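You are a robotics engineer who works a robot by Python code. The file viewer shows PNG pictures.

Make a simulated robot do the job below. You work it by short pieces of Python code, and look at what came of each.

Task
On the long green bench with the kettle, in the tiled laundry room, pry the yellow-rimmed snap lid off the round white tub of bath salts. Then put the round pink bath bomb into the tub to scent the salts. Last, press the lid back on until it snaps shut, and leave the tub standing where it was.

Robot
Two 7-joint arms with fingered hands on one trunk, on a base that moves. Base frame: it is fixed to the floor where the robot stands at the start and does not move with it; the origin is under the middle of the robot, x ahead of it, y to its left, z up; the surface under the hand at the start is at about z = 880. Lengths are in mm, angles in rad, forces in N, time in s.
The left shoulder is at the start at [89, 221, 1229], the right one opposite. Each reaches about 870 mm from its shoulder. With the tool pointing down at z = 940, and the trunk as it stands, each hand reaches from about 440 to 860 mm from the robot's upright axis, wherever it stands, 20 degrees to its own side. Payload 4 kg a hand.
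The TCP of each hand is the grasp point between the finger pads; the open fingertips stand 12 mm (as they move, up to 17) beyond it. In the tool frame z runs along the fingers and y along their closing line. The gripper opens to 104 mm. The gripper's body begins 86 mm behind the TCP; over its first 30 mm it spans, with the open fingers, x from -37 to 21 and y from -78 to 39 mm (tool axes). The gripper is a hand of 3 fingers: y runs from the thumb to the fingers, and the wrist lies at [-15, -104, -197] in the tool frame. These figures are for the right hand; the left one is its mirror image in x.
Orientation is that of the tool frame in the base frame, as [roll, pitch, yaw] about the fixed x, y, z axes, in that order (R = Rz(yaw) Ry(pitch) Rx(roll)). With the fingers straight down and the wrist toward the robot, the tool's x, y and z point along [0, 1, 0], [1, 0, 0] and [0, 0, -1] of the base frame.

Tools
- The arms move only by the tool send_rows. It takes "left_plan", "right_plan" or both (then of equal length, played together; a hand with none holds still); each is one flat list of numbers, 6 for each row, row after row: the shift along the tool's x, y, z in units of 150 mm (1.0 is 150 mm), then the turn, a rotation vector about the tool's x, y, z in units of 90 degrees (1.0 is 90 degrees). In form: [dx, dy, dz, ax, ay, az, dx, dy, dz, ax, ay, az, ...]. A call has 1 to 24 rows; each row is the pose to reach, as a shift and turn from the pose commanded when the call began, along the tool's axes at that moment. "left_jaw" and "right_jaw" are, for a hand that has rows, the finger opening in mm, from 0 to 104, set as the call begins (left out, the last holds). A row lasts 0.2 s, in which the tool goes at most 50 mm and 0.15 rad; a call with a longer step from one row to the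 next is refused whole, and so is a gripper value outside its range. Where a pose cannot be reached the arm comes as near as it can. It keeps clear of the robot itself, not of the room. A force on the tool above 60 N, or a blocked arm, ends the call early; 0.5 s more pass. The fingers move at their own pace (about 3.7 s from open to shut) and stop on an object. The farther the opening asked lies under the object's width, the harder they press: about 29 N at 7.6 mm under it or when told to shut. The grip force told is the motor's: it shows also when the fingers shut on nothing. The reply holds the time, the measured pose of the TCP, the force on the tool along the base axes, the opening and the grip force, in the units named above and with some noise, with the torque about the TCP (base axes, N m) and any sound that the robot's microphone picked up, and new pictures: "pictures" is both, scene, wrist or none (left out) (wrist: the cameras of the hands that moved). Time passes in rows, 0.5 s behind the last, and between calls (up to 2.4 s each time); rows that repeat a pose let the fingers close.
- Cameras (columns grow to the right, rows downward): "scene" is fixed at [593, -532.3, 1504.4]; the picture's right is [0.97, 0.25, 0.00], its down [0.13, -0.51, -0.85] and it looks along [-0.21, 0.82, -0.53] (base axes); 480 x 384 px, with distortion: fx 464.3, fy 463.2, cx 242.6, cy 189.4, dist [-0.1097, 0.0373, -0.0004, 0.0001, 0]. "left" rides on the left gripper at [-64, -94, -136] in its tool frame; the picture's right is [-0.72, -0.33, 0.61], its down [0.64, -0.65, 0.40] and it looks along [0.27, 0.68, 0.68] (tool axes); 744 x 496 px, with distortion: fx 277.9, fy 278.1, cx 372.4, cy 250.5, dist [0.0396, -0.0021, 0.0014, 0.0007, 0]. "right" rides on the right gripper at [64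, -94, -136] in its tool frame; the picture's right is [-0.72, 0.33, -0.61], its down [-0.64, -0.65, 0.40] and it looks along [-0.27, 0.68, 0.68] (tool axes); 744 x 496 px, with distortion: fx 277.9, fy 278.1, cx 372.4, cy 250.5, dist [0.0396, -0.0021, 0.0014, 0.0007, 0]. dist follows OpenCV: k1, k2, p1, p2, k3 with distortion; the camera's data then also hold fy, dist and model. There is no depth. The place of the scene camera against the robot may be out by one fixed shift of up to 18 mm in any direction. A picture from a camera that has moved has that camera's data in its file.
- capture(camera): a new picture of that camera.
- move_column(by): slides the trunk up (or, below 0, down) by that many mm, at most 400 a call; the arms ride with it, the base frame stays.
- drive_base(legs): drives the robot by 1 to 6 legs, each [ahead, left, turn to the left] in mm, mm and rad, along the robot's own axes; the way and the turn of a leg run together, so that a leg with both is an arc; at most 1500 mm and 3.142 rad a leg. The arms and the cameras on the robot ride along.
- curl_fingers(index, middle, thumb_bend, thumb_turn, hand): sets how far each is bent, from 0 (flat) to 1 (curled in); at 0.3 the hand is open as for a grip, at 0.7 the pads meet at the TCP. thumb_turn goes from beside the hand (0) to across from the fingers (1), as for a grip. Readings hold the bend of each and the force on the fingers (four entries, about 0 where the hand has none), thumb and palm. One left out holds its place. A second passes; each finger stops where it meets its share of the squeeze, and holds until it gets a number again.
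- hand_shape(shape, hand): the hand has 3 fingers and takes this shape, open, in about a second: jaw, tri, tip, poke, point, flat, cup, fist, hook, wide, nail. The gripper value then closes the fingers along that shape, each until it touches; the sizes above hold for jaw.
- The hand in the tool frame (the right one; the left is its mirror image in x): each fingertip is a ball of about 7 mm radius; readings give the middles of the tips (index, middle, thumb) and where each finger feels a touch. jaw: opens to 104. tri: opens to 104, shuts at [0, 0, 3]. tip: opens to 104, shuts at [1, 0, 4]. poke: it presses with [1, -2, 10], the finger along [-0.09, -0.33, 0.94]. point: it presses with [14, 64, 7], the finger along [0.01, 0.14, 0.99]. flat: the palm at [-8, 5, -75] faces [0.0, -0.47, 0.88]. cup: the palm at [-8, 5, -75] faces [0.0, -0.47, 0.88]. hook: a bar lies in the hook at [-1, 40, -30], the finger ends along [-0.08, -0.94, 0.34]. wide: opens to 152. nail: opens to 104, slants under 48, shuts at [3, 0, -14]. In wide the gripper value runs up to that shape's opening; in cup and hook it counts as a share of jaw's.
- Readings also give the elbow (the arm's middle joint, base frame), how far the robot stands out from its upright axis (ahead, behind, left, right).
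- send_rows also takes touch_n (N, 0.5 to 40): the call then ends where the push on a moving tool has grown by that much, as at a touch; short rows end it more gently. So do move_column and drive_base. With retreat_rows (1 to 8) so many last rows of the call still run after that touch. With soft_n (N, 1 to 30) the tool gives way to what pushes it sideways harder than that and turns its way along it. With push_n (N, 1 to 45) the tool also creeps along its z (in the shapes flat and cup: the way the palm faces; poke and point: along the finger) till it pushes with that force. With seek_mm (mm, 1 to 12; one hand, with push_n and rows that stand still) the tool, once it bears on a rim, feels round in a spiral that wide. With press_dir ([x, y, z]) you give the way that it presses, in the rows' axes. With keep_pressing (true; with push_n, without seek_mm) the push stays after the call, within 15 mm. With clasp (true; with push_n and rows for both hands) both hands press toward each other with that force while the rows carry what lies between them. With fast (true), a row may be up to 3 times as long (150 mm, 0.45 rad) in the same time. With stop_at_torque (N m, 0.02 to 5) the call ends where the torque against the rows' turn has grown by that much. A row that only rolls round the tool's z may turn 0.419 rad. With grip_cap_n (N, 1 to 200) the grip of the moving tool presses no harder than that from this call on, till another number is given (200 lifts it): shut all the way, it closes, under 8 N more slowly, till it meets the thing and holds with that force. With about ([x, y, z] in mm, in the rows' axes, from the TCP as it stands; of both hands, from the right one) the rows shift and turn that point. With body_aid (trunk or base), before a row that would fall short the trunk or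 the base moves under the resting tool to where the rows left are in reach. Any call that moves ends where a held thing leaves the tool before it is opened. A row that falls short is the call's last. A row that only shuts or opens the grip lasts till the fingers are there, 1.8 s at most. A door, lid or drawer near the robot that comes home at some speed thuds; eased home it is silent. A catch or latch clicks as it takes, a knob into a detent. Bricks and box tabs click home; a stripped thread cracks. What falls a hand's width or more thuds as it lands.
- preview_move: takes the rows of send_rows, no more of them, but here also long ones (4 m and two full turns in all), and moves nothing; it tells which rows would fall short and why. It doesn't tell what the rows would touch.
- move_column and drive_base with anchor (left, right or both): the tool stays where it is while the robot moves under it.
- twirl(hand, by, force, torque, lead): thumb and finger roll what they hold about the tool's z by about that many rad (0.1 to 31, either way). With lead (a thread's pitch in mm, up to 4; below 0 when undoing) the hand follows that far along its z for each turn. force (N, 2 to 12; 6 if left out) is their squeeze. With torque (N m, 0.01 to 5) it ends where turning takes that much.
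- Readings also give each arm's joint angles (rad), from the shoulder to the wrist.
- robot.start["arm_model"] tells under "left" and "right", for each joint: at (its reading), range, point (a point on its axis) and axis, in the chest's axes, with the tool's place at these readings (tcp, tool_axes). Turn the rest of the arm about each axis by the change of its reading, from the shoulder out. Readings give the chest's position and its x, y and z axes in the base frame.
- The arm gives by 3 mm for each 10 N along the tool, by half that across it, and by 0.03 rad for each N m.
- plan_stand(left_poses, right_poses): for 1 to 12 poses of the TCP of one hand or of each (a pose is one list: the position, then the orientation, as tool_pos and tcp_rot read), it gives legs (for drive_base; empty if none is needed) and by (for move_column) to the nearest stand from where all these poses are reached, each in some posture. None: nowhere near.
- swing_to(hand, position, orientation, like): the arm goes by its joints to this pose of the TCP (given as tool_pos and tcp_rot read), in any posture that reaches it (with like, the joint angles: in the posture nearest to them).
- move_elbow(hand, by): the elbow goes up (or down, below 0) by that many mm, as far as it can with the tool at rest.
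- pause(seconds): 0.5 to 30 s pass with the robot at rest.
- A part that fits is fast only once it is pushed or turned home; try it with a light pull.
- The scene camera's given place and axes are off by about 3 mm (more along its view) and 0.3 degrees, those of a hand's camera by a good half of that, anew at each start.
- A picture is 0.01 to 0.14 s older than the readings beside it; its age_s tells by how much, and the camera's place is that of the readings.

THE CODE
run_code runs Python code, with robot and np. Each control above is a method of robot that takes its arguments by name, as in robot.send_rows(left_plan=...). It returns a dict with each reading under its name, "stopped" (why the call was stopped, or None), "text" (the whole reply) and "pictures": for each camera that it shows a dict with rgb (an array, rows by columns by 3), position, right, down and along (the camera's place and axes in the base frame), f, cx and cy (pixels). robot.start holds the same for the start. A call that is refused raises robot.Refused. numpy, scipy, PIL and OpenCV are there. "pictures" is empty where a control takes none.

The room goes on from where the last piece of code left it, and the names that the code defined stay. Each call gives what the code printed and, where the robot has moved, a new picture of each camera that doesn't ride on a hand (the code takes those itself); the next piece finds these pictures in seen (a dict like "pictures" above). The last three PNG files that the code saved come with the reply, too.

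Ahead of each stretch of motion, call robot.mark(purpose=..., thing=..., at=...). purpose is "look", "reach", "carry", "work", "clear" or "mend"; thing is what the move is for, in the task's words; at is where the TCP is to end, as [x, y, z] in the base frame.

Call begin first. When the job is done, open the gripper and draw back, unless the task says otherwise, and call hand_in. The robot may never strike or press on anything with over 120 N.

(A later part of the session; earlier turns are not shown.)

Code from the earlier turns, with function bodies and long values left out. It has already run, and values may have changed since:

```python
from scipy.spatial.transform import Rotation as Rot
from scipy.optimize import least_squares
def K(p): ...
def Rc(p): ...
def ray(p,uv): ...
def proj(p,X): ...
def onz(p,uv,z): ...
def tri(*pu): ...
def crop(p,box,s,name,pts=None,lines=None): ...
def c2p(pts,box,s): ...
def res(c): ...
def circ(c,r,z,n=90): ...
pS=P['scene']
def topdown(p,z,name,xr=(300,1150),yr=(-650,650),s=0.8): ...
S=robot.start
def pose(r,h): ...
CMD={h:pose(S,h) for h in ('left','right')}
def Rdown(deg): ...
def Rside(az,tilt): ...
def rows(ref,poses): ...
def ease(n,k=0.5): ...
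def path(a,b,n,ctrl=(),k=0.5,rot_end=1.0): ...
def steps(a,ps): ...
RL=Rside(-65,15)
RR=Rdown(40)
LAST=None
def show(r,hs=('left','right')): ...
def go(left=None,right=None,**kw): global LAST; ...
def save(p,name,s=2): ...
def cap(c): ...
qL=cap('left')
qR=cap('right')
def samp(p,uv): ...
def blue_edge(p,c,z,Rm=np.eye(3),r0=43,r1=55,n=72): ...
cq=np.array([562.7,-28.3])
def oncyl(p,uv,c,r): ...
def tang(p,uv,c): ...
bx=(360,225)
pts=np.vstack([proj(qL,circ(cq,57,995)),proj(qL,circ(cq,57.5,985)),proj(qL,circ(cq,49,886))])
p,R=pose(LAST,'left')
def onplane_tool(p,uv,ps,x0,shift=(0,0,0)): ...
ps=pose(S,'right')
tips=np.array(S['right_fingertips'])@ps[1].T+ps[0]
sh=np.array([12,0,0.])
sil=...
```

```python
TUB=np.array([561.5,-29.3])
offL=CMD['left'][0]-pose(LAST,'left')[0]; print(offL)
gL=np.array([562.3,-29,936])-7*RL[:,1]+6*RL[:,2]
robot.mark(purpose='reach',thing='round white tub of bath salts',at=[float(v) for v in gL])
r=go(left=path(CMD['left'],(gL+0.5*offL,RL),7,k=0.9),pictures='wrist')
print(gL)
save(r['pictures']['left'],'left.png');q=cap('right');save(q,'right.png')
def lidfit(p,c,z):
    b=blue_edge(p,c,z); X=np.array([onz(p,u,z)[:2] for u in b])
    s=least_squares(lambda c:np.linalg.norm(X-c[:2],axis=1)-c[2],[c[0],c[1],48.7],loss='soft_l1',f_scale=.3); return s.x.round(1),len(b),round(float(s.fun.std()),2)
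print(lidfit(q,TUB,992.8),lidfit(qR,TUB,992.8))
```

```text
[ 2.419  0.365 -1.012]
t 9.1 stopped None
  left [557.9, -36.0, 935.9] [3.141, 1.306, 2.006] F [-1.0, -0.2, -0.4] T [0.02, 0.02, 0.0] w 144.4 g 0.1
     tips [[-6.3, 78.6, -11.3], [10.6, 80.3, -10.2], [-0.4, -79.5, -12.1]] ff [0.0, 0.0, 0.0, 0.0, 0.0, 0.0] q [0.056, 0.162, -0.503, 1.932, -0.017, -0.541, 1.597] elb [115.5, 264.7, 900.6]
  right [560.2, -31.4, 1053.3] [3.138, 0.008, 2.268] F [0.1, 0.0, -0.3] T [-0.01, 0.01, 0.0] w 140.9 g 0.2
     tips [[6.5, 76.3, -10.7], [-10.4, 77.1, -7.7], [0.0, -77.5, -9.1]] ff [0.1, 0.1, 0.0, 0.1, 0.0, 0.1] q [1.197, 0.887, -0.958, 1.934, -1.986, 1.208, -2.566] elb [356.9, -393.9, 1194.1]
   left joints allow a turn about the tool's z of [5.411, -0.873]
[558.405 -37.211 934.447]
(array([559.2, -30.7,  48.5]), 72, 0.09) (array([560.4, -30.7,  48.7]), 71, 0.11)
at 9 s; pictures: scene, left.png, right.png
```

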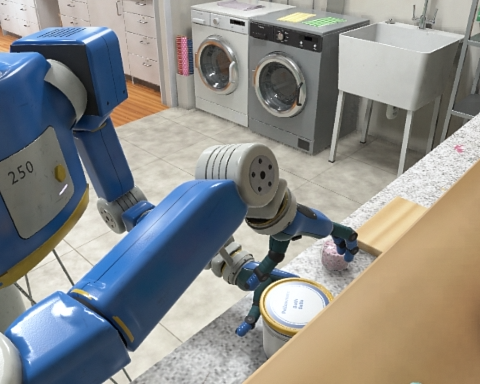

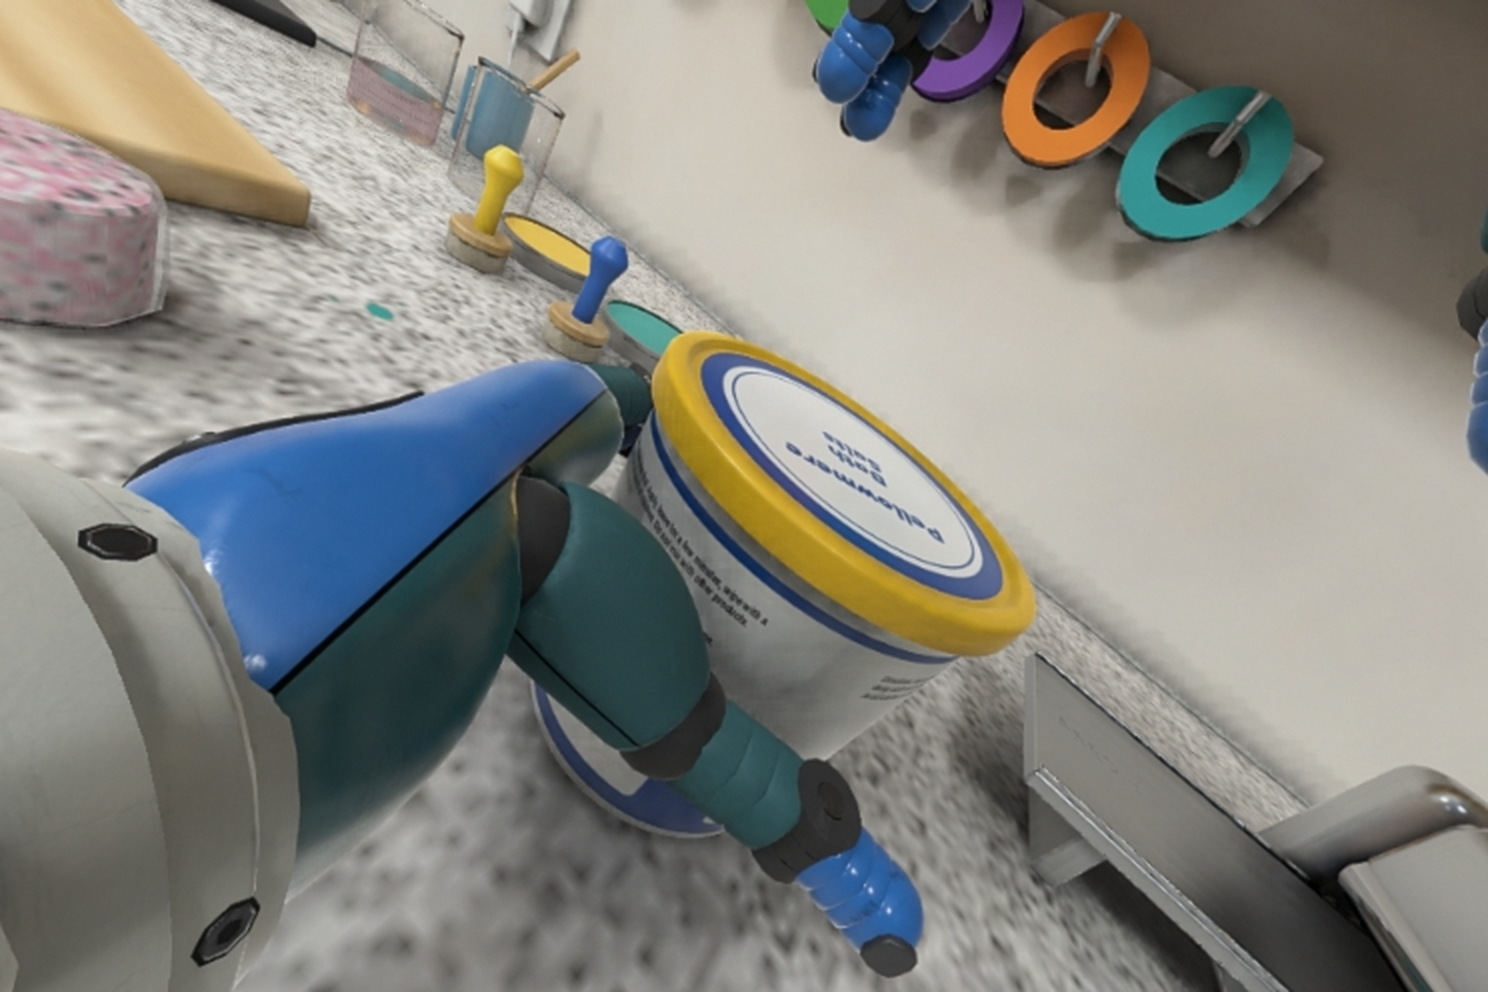

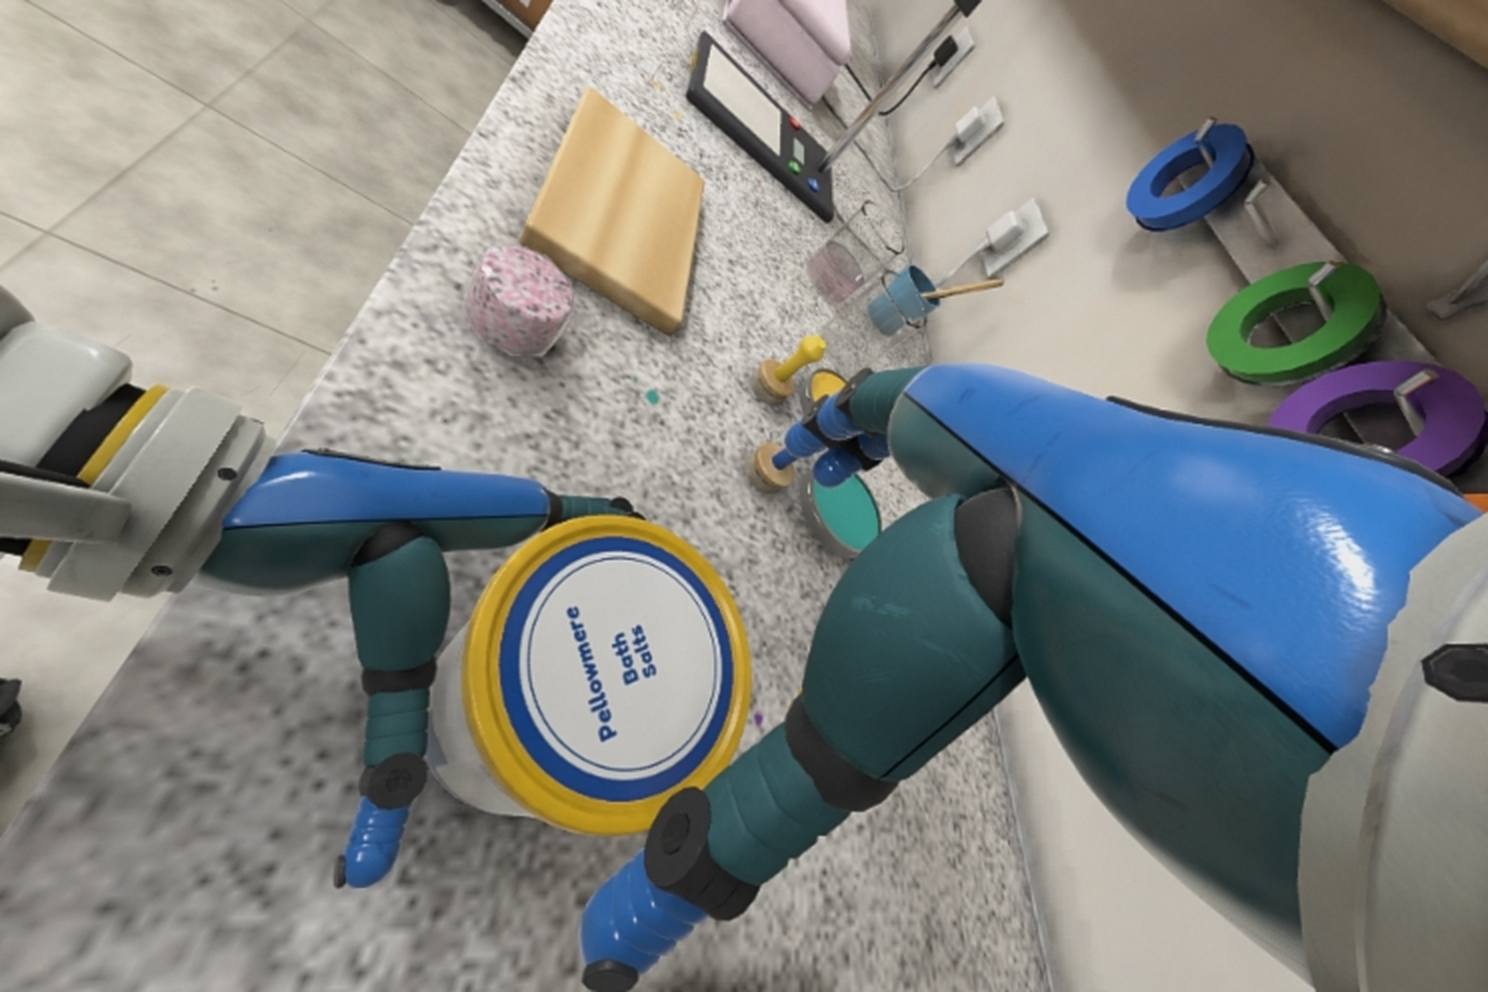

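```python
qR2=q; qL2=r['pictures']['left']
robot.mark(purpose='work',thing='hold the round white tub of bath salts steady',at=[float(v) for v in gL])
r=go(left=[CMD['left']],left_jaw=85,pictures='wrist')
print(r['left_bend'])
save(r['pictures']['left'],'left.png');q=cap('right');save(q,'right.png')
print(lidfit(q,TUB,992.8),lidfit(qL2,TUB,992.8),lidfit(r['pictures']['left'],TUB,992.8))
```

```text
t 10.9 stopped None
  left [557.9, -35.9, 935.4] [-3.137, 1.307, 2.011] F [-0.1, 0.5, -0.1] T [-0.07, -0.04, -0.03] w 90.1 g 24.1
     tips [[-5.7, 54.4, 3.8], [10.8, 53.3, 3.6], [-0.7, -59.4, 0.4]] ff [25.2, 11.6, 0.0, 0.0, 37.4, 0.0] q [0.056, 0.162, -0.503, 1.93, -0.017, -0.539, 1.597] elb [115.5, 264.7, 900.6]
  right [560.2, -31.3, 1053.3] [3.138, 0.008, 2.268] F [-0.1, 0.3, -1.4] T [-0.01, 0.01, 0.01] w 140.9 g 0.0
     tips [[6.5, 76.3, -10.7], [-10.4, 77.1, -7.7], [0.0, -77.5, -9.1]] ff [0.0, 0.0, 0.1, 0.0, 0.1, 0.0] q [1.197, 0.887, -0.958, 1.934, -1.986, 1.208, -2.566] elb [356.9, -393.9, 1194.1]
   left_mean force [0.13, 0.36, 0.07]
   left_touch [[-6.4, 50.0, 0.1], [10.8, 48.9, 4.2], [-1.8, -52.0, -8.8]]
   right_mean force [-0.09, 0.01, 0.0]
   left joints allow a turn about the tool's z of [5.411, -0.873]
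[0.34, 0.35, 0.36, 0.97]
(array([556.1, -42.1,  48.3]), 16, 0.1) (array([561.9, -27.8,  47.8]), 55, 0.25) (array([555. , -38.4,  46.1]), 11, 0.07)
at 11 s; pictures: scene, left.png, right.png
```

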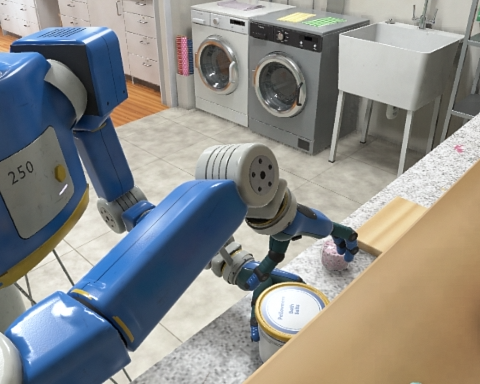

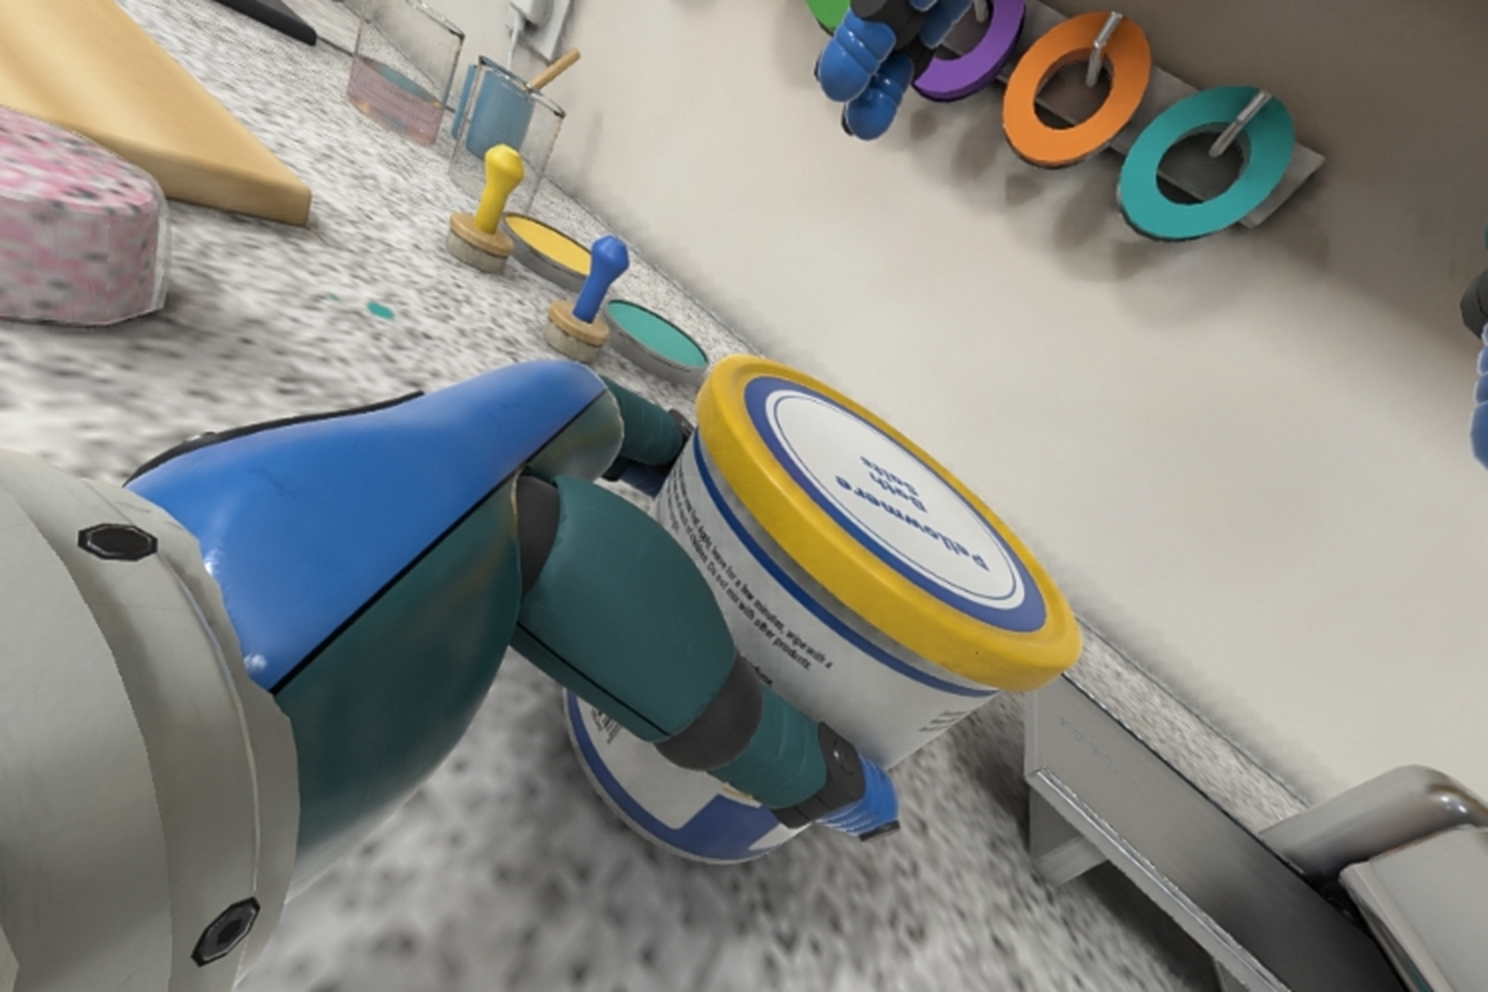

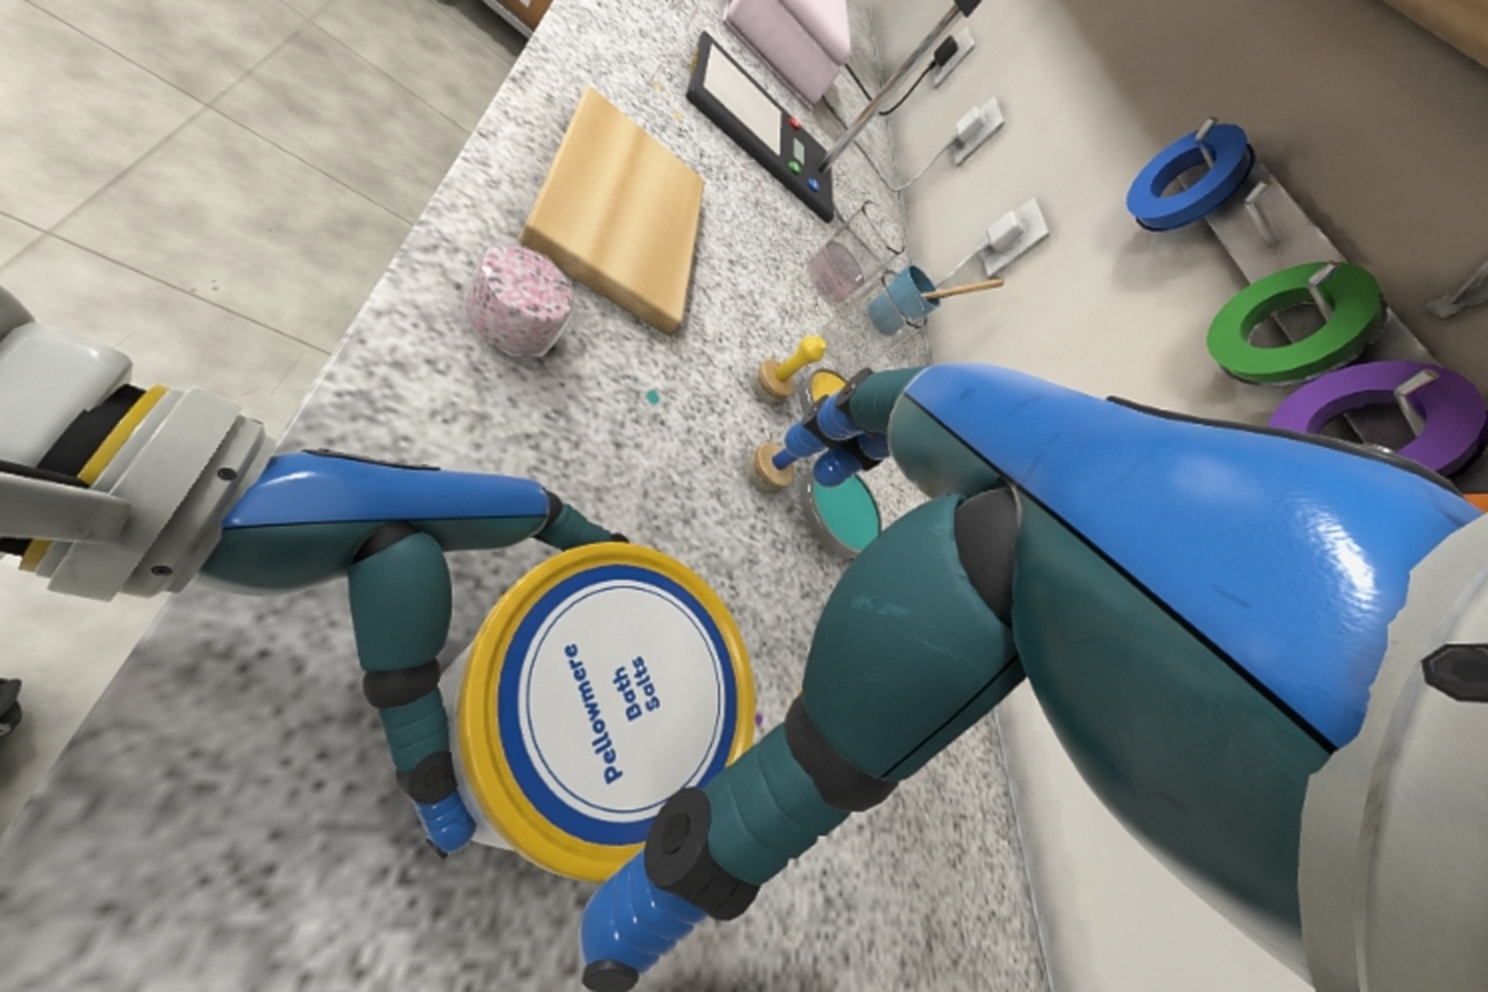

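```python
qR3=q;qL3=r['pictures']['left'];qS3=cap('scene')
def lidfit5(p,c,z,rad=48.7,n0=(0,0),it=2):
    x=np.array([c[0],c[1],z,*n0],float)
    for k in range(it):
        n=np.array([x[3],x[4],1]);n/=np.linalg.norm(n)
        Rm=Rot.align_vectors([n],[[0,0,1]])[0].as_matrix()
        b=blue_edge(p,x[:2],x[2],Rm,n=144); D=np.array([ray(p,u)[1] for u in b]); o=np.array(p['position'])
        def f(x):
            n=np.array([x[3],x[4],1]); t=((x[:3]-o)@n)/(D@n); return np.linalg.norm(o+D*t[:,None]-x[:3],axis=1)-rad
        s=least_squares(f,x,loss='soft_l1',f_scale=.2); x=s.x
    return x.round(3),len(b),round(float(s.fun.std()),2)
print(lidfit5(qR,TUB,992.8));print(lidfit5(qR2,TUB,992.8));print(lidfit5(qR3,(556,-42),992.8))
print(lidfit(qL3,(556,-41),992.8),lidfit(qL2,TUB,992.8))
print(lidfit(pS,(549,-28),992.8),lidfit(qS3,(546,-40),992.8))
crop(qS3,(220,240,350,370),7,'a.png');crop(pS,(220,240,350,370),7,'b.png')
```

```text
(array([560.33 , -30.786, 992.927,   0.003,  -0.006]), 141, 0.1)
(array([559.496, -30.714, 992.291,   0.003,  -0.004]), 144, 0.09)
(array([556.242, -42.597, 992.271,   0.004,  -0.008]), 121, 0.1)
(array([555.5, -39.1,  46.9]), 48, 0.14) (array([561.9, -27.8,  47.8]), 55, 0.25)
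(array([550. , -27.8,  48.5]), 54, 0.17) (array([545.9, -40. ,  48.6]), 39, 0.34)
at 11 s; pictures: a.png, b.png
```

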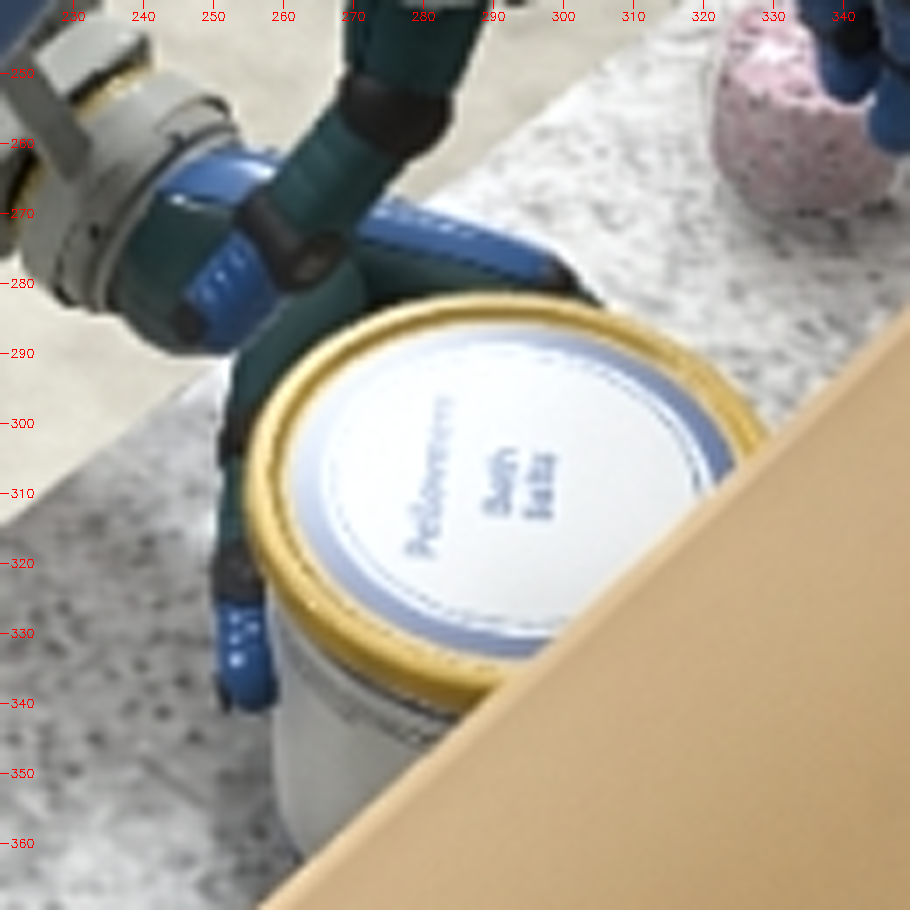

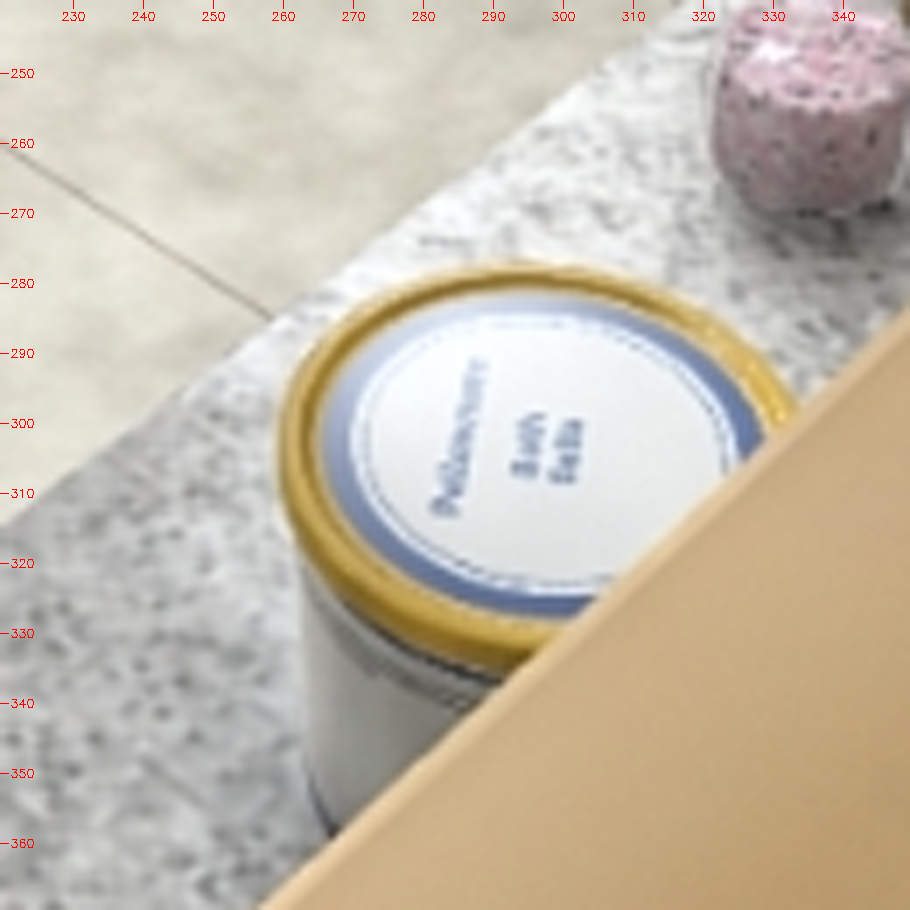

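```python
TUB0=np.array([561,-29.5]); TUB=np.array([556.8,-42.0])
RG=RR@Rot.from_rotvec([np.radians(2),0,0]).as_matrix()
gR=np.array([*TUB,984.5])-1.0*RR[:,1]+1.0*RR[:,0]
def sync(h): CMD[h]=pose(LAST,h)
sync('right')
robot.mark(purpose='reach',thing='yellow-rimmed snap lid',at=[float(v) for v in gR])
r=go(right=path(CMD['right'],(gR,RG),6,ctrl=[gR+[0,0,45]],k=0.9),pictures='wrist')
print(gR,Rot.from_matrix(RG).as_euler('xyz'))
qR4=r['pictures']['right'];qL4=cap('left');save(qL4,'left.png');save(qR4,'right.png')
x=lidfit5(qR4,TUB,992.5);print(x)
ps=pose(r,'right');print(ps[1].T@(x[0][:3]-ps[0]))
```

```text
t 12.6 stopped None
  left [558.1, -35.8, 935.5] [3.137, 1.304, 2.0] F [0.3, 0.3, 0.3] T [0.0, -0.01, 0.02] w 90.6 g 21.3
     tips [[-5.5, 54.5, 3.1], [11.4, 54.0, 3.8], [-1.0, -58.1, 3.0]] ff [19.6, 10.6, 0.1, 0.0, 29.9, 0.1] q [0.056, 0.162, -0.503, 1.93, -0.017, -0.541, 1.597] elb [115.5, 264.7, 900.6]
  right [556.6, -39.9, 983.0] [-3.104, -0.006, 2.267] F [0.6, 1.4, 0.3] T [0.04, 0.03, -0.01] w 140.9 g 0.1
     tips [[6.5, 76.3, -10.7], [-10.4, 77.1, -7.7], [0.0, -77.5, -9.1]] ff [0.0, 0.1, 0.0, 0.0, 0.0, 0.0] q [1.098, 0.874, -1.03, 1.915, -2.066, 1.129, -2.578] elb [345.9, -400.4, 1165.0]
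   left_touch [[-6.7, 51.6, -0.4], [11.5, 49.9, 3.8], [-2.2, -51.1, -10.3]]
   right joints allow a turn about the tool's z of [6.283, -0.175]
[555.391 -41.877 984.5  ] [-3.107  0.     2.269]
(array([558.253, -43.099, 991.864,   0.002,  -0.01 ]), 86, 0.08)
[-3.461 -1.117 -8.849]
at 13 s; pictures: scene, left.png, right.png
```

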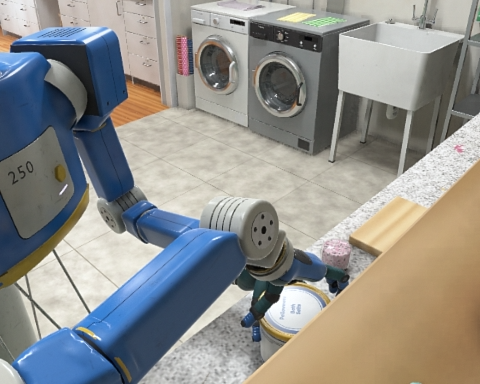

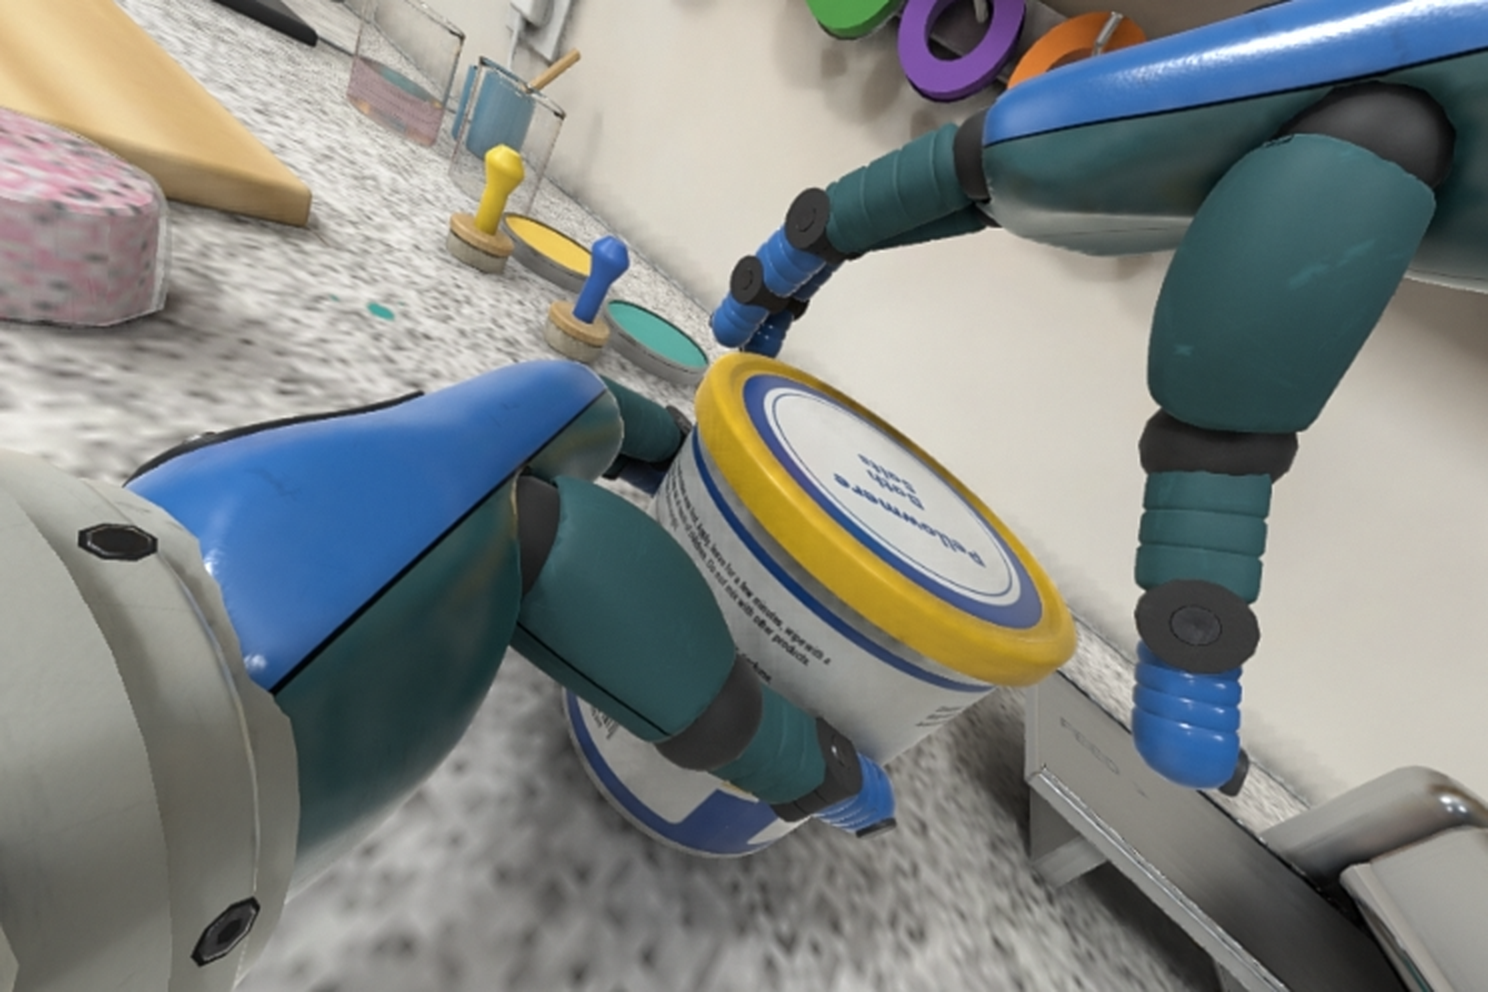

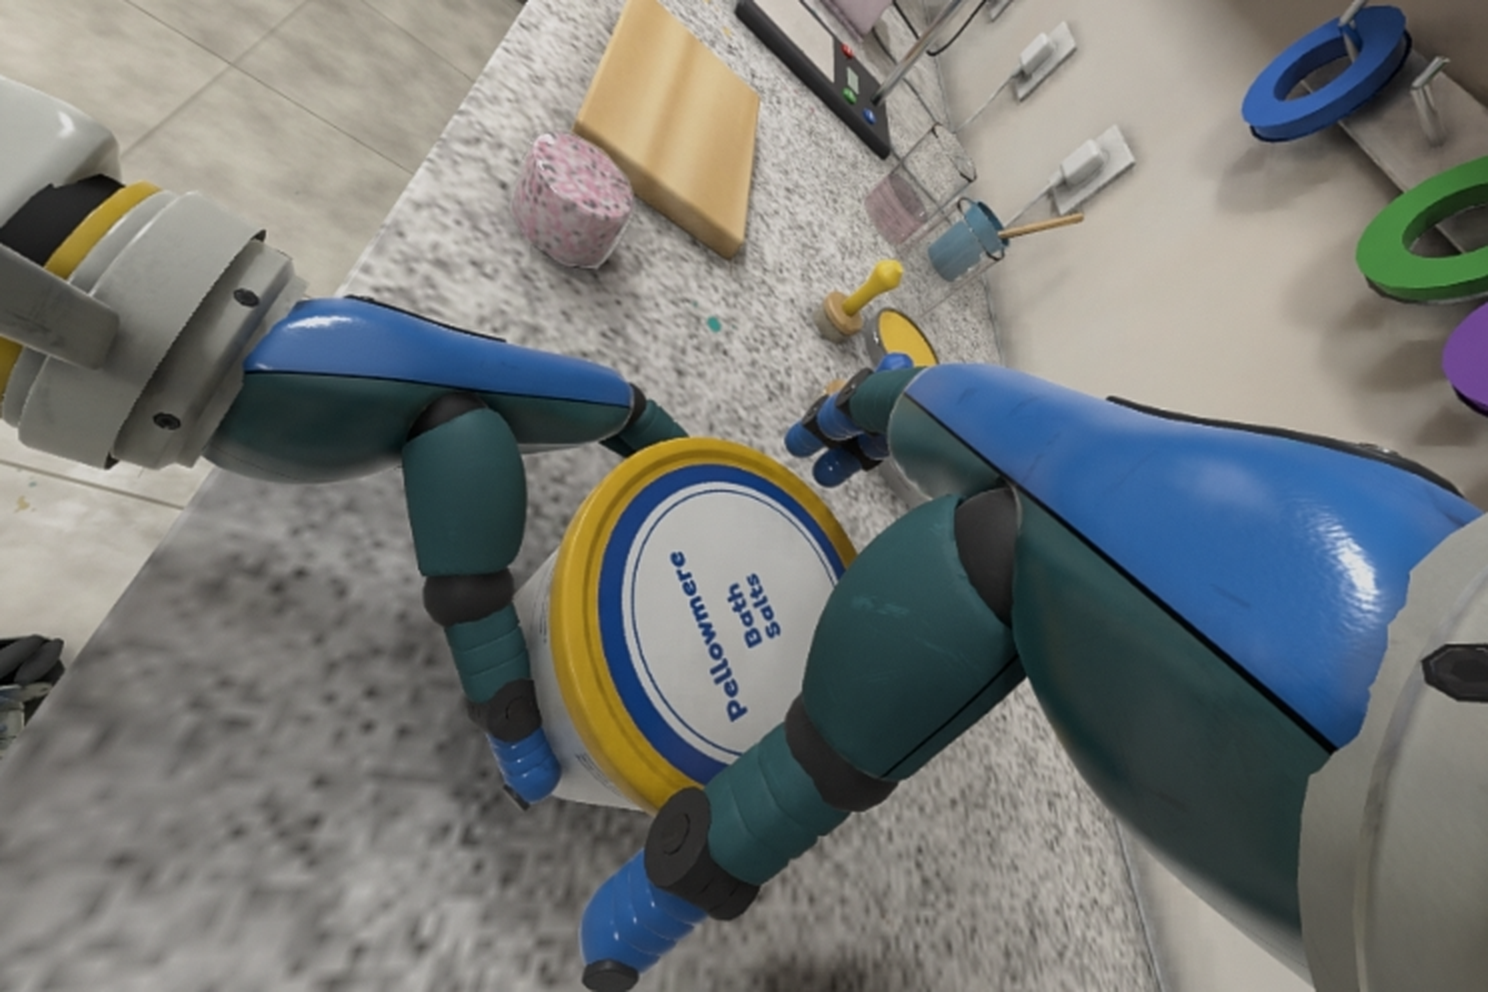

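```python
sync('right')
p,R=CMD['right']
r=go(right=[(p+R@np.array([-2,-1,-0.3]),R)]*6,right_jaw=98,pictures='wrist')
print(r['right_bend'])
qR5=r['pictures']['right'];qL5=cap('left');save(qL5,'left.png');save(qR5,'right.png')
x=lidfit5(qR5,TUB,992.5);print(x)
ps=pose(r,'right');print(ps[1].T@(x[0][:3]-ps[0]),ps[1].T@np.array([x[0][3],x[0][4],1]))
```

```text
t 14.2 stopped None
  left [558.0, -37.2, 936.5] [3.133, 1.309, 1.995] F [-3.3, -2.7, -0.5] T [0.03, -0.12, 0.0] w 91.3 g 25.2
     tips [[-6.1, 54.2, 3.2], [11.1, 53.2, 4.1], [-0.5, -58.6, 1.1]] ff [24.0, 11.1, 0.1, 0.0, 39.0, 0.1] q [0.054, 0.161, -0.504, 1.93, -0.021, -0.538, 1.595] elb [114.1, 262.1, 898.5]
  right [558.0, -39.7, 985.2] [-3.111, -0.008, 2.267] F [3.4, 2.1, 3.9] T [0.12, 0.05, -0.03] w 109.6 g 29.2
     tips [[6.1, 62.9, 0.9], [-10.8, 60.2, 3.2], [0.9, -65.8, -0.5]] ff [24.3, 13.2, 0.1, 0.0, 29.8, 0.1] q [1.098, 0.88, -1.025, 1.913, -2.061, 1.124, -2.585] elb [343.4, -401.7, 1164.1]
   left_mean force [-2.46, -1.79, 0.0]
   left_touch [[-6.5, 50.3, -0.4], [10.0, 49.4, 4.7], [-0.5, -52.1, -10.3]]
   right_mean force [3.0, 2.21, 1.61]
   right_touch [[7.2, 55.5, -7.7], [-11.2, 55.7, 2.3], [0.9, -59.8, -2.8]]
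   right joints allow a turn about the tool's z of [6.283, -0.175]
[0.27, 0.3, 0.38, 0.97]
(array([ 550.417,  -46.5  , 1000.356,    0.042,    0.028]), 86, 0.36)
[ -0.233 -10.638 -14.84 ] [ 0.003  0.02  -1.001]
at 14 s; pictures: scene, left.png, right.png
```

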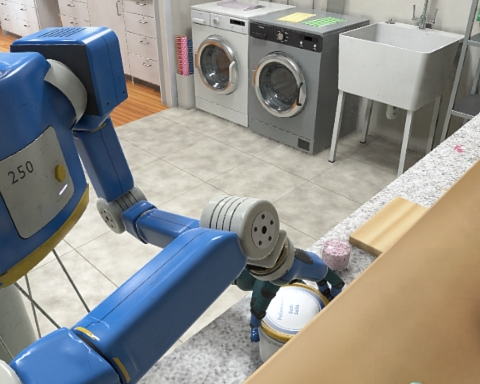

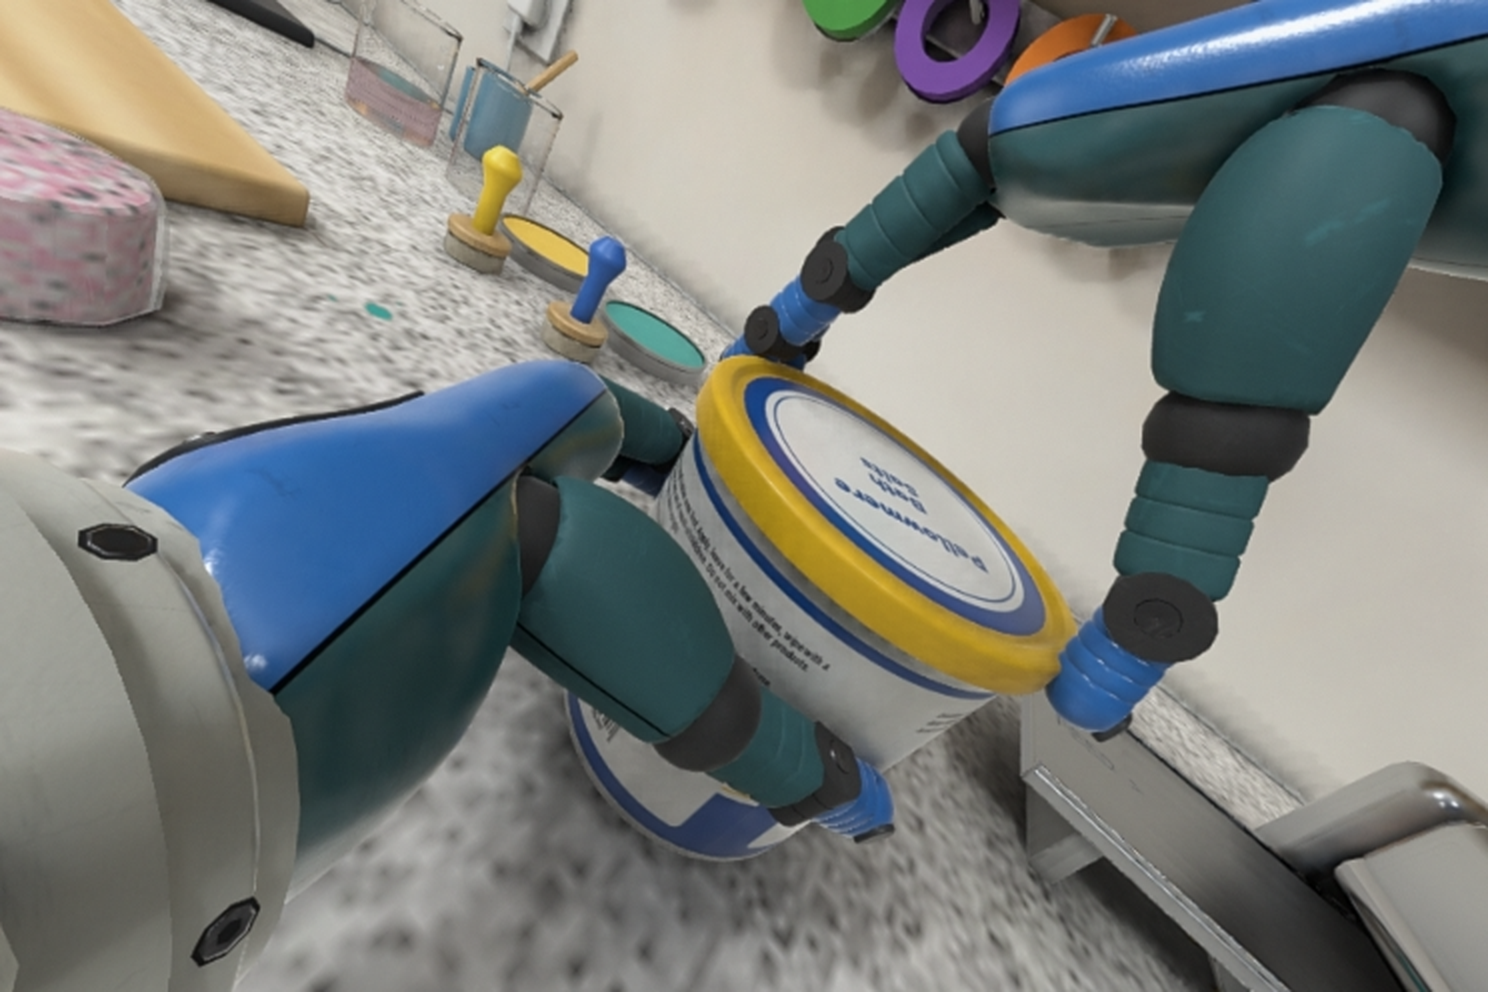

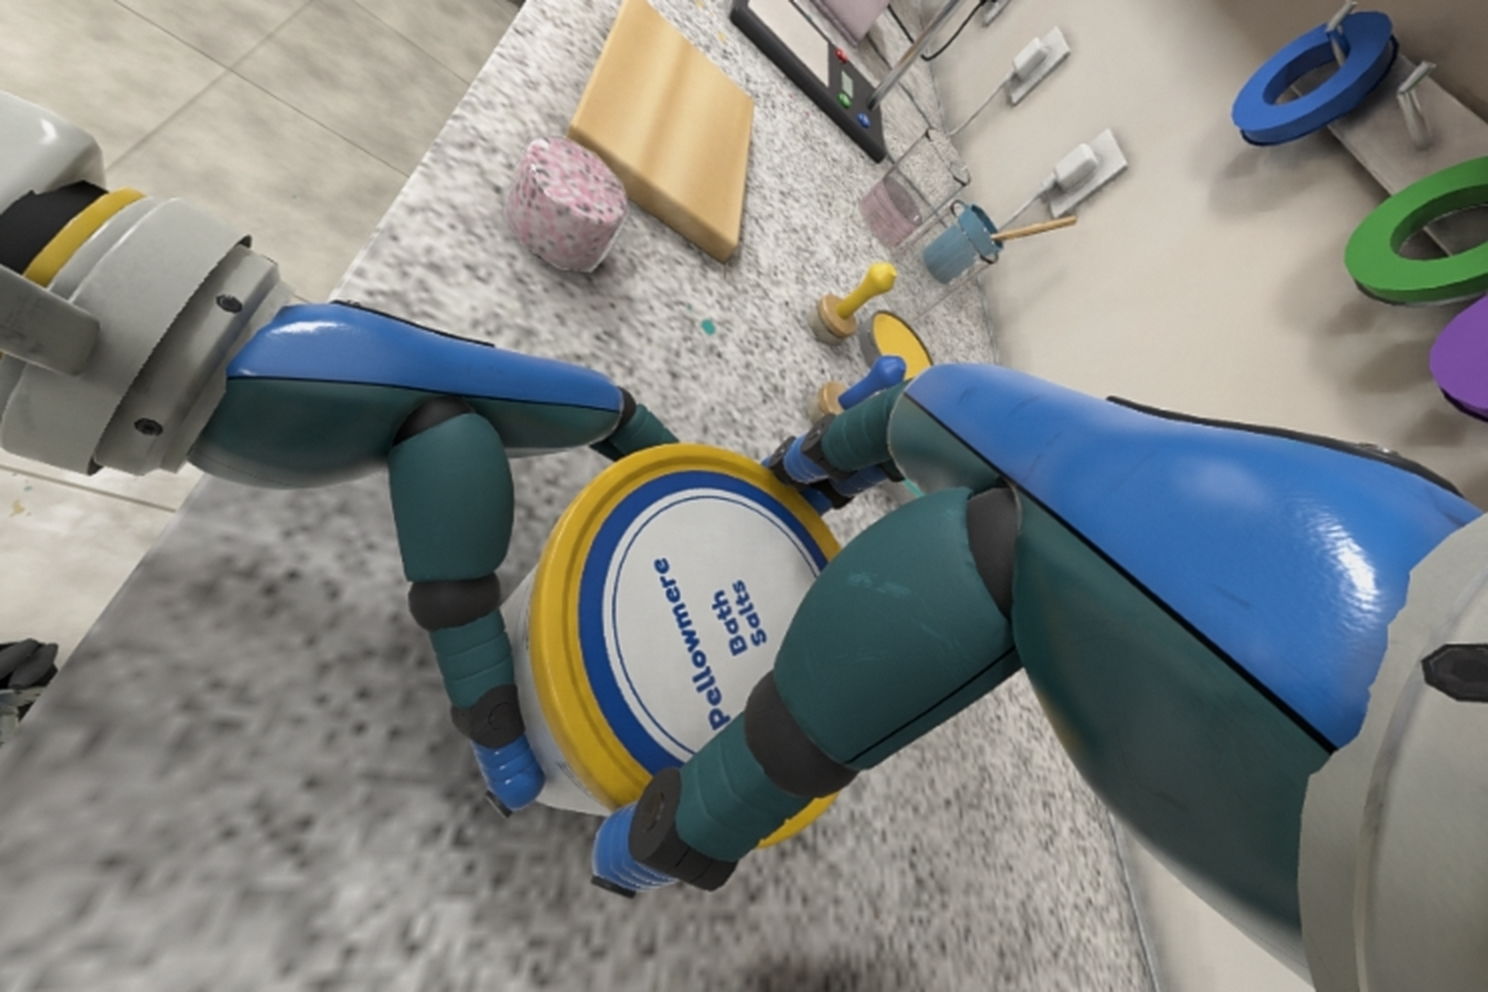

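```python
GRASP_R=pose(LAST,'right'); GRASP_L=pose(LAST,'left')
sync('right');sync('left')
p0,R0=CMD['right']; piv=p0+R0@np.array([0,-58,-3.])
def pry(a,up):
    R=R0@Rot.from_rotvec([-a,0,0]).as_matrix(); return (piv+[0,0,up]-R@np.array([0,-58,-3.]),R)
n=7
pr=[pry(0.10*(i+1)/n,3*(i+1)/n) for i in range(n)]
pl=[(CMD['left'][0]-[0,0,2.5*min(1,(i+1)/4)],CMD['left'][1]) for i in range(n)]
robot.mark(purpose='work',thing='pry the yellow-rimmed snap lid off the tub',at=[float(v) for v in pry(0.16,15)[0]])
r=go(pl,pr,pictures='wrist')
print([l for l in r['text'].split('\n') if 'sound' in l or 'heard' in l])
save(r['pictures']['left'],'left.png');save(r['pictures']['right'],'right.png')
```

```text
t 16.0 stopped None
  left [558.0, -35.7, 936.9] [3.064, 1.308, 1.928] F [-2.8, -0.6, 3.5] T [0.14, -0.41, 0.0] w 91.4 g 24.9
     tips [[-7.6, 54.4, 3.5], [10.2, 52.9, 4.4], [-0.5, -58.6, 1.1]] ff [23.2, 11.7, 0.0, 0.0, 38.6, 0.0] q [0.052, 0.159, -0.504, 1.927, -0.03, -0.522, 1.592] elb [112.8, 260.3, 899.3]
  right [557.6, -42.0, 991.5] [3.103, -0.009, 2.266] F [2.7, 0.9, -1.7] T [-0.29, 0.45, -0.07] w 97.9 g 8.1
     tips [[6.1, 62.9, 0.9], [-11.3, 61.2, 3.3], [0.1, -63.9, -0.1]] ff [15.7, 10.6, 0.0, 0.0, 25.1, 0.1] q [1.063, 0.913, -1.005, 1.967, -2.114, 1.073, -2.555] elb [336.2, -415.1, 1159.1]
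   left_touch [[-8.7, 49.6, 0.1], [9.4, 48.3, 5.1], [-0.6, -51.9, -9.9]]
   right_touch [[5.1, 57.4, -1.5], [-10.9, 57.0, 3.7], [0.2, -58.7, -1.1]]
   left joints allow a turn about the tool's z of [5.411, -0.873]
   right joints allow a turn about the tool's z of [5.76, -0.175]
[]
at 16 s; pictures: scene, left.png, right.png
```

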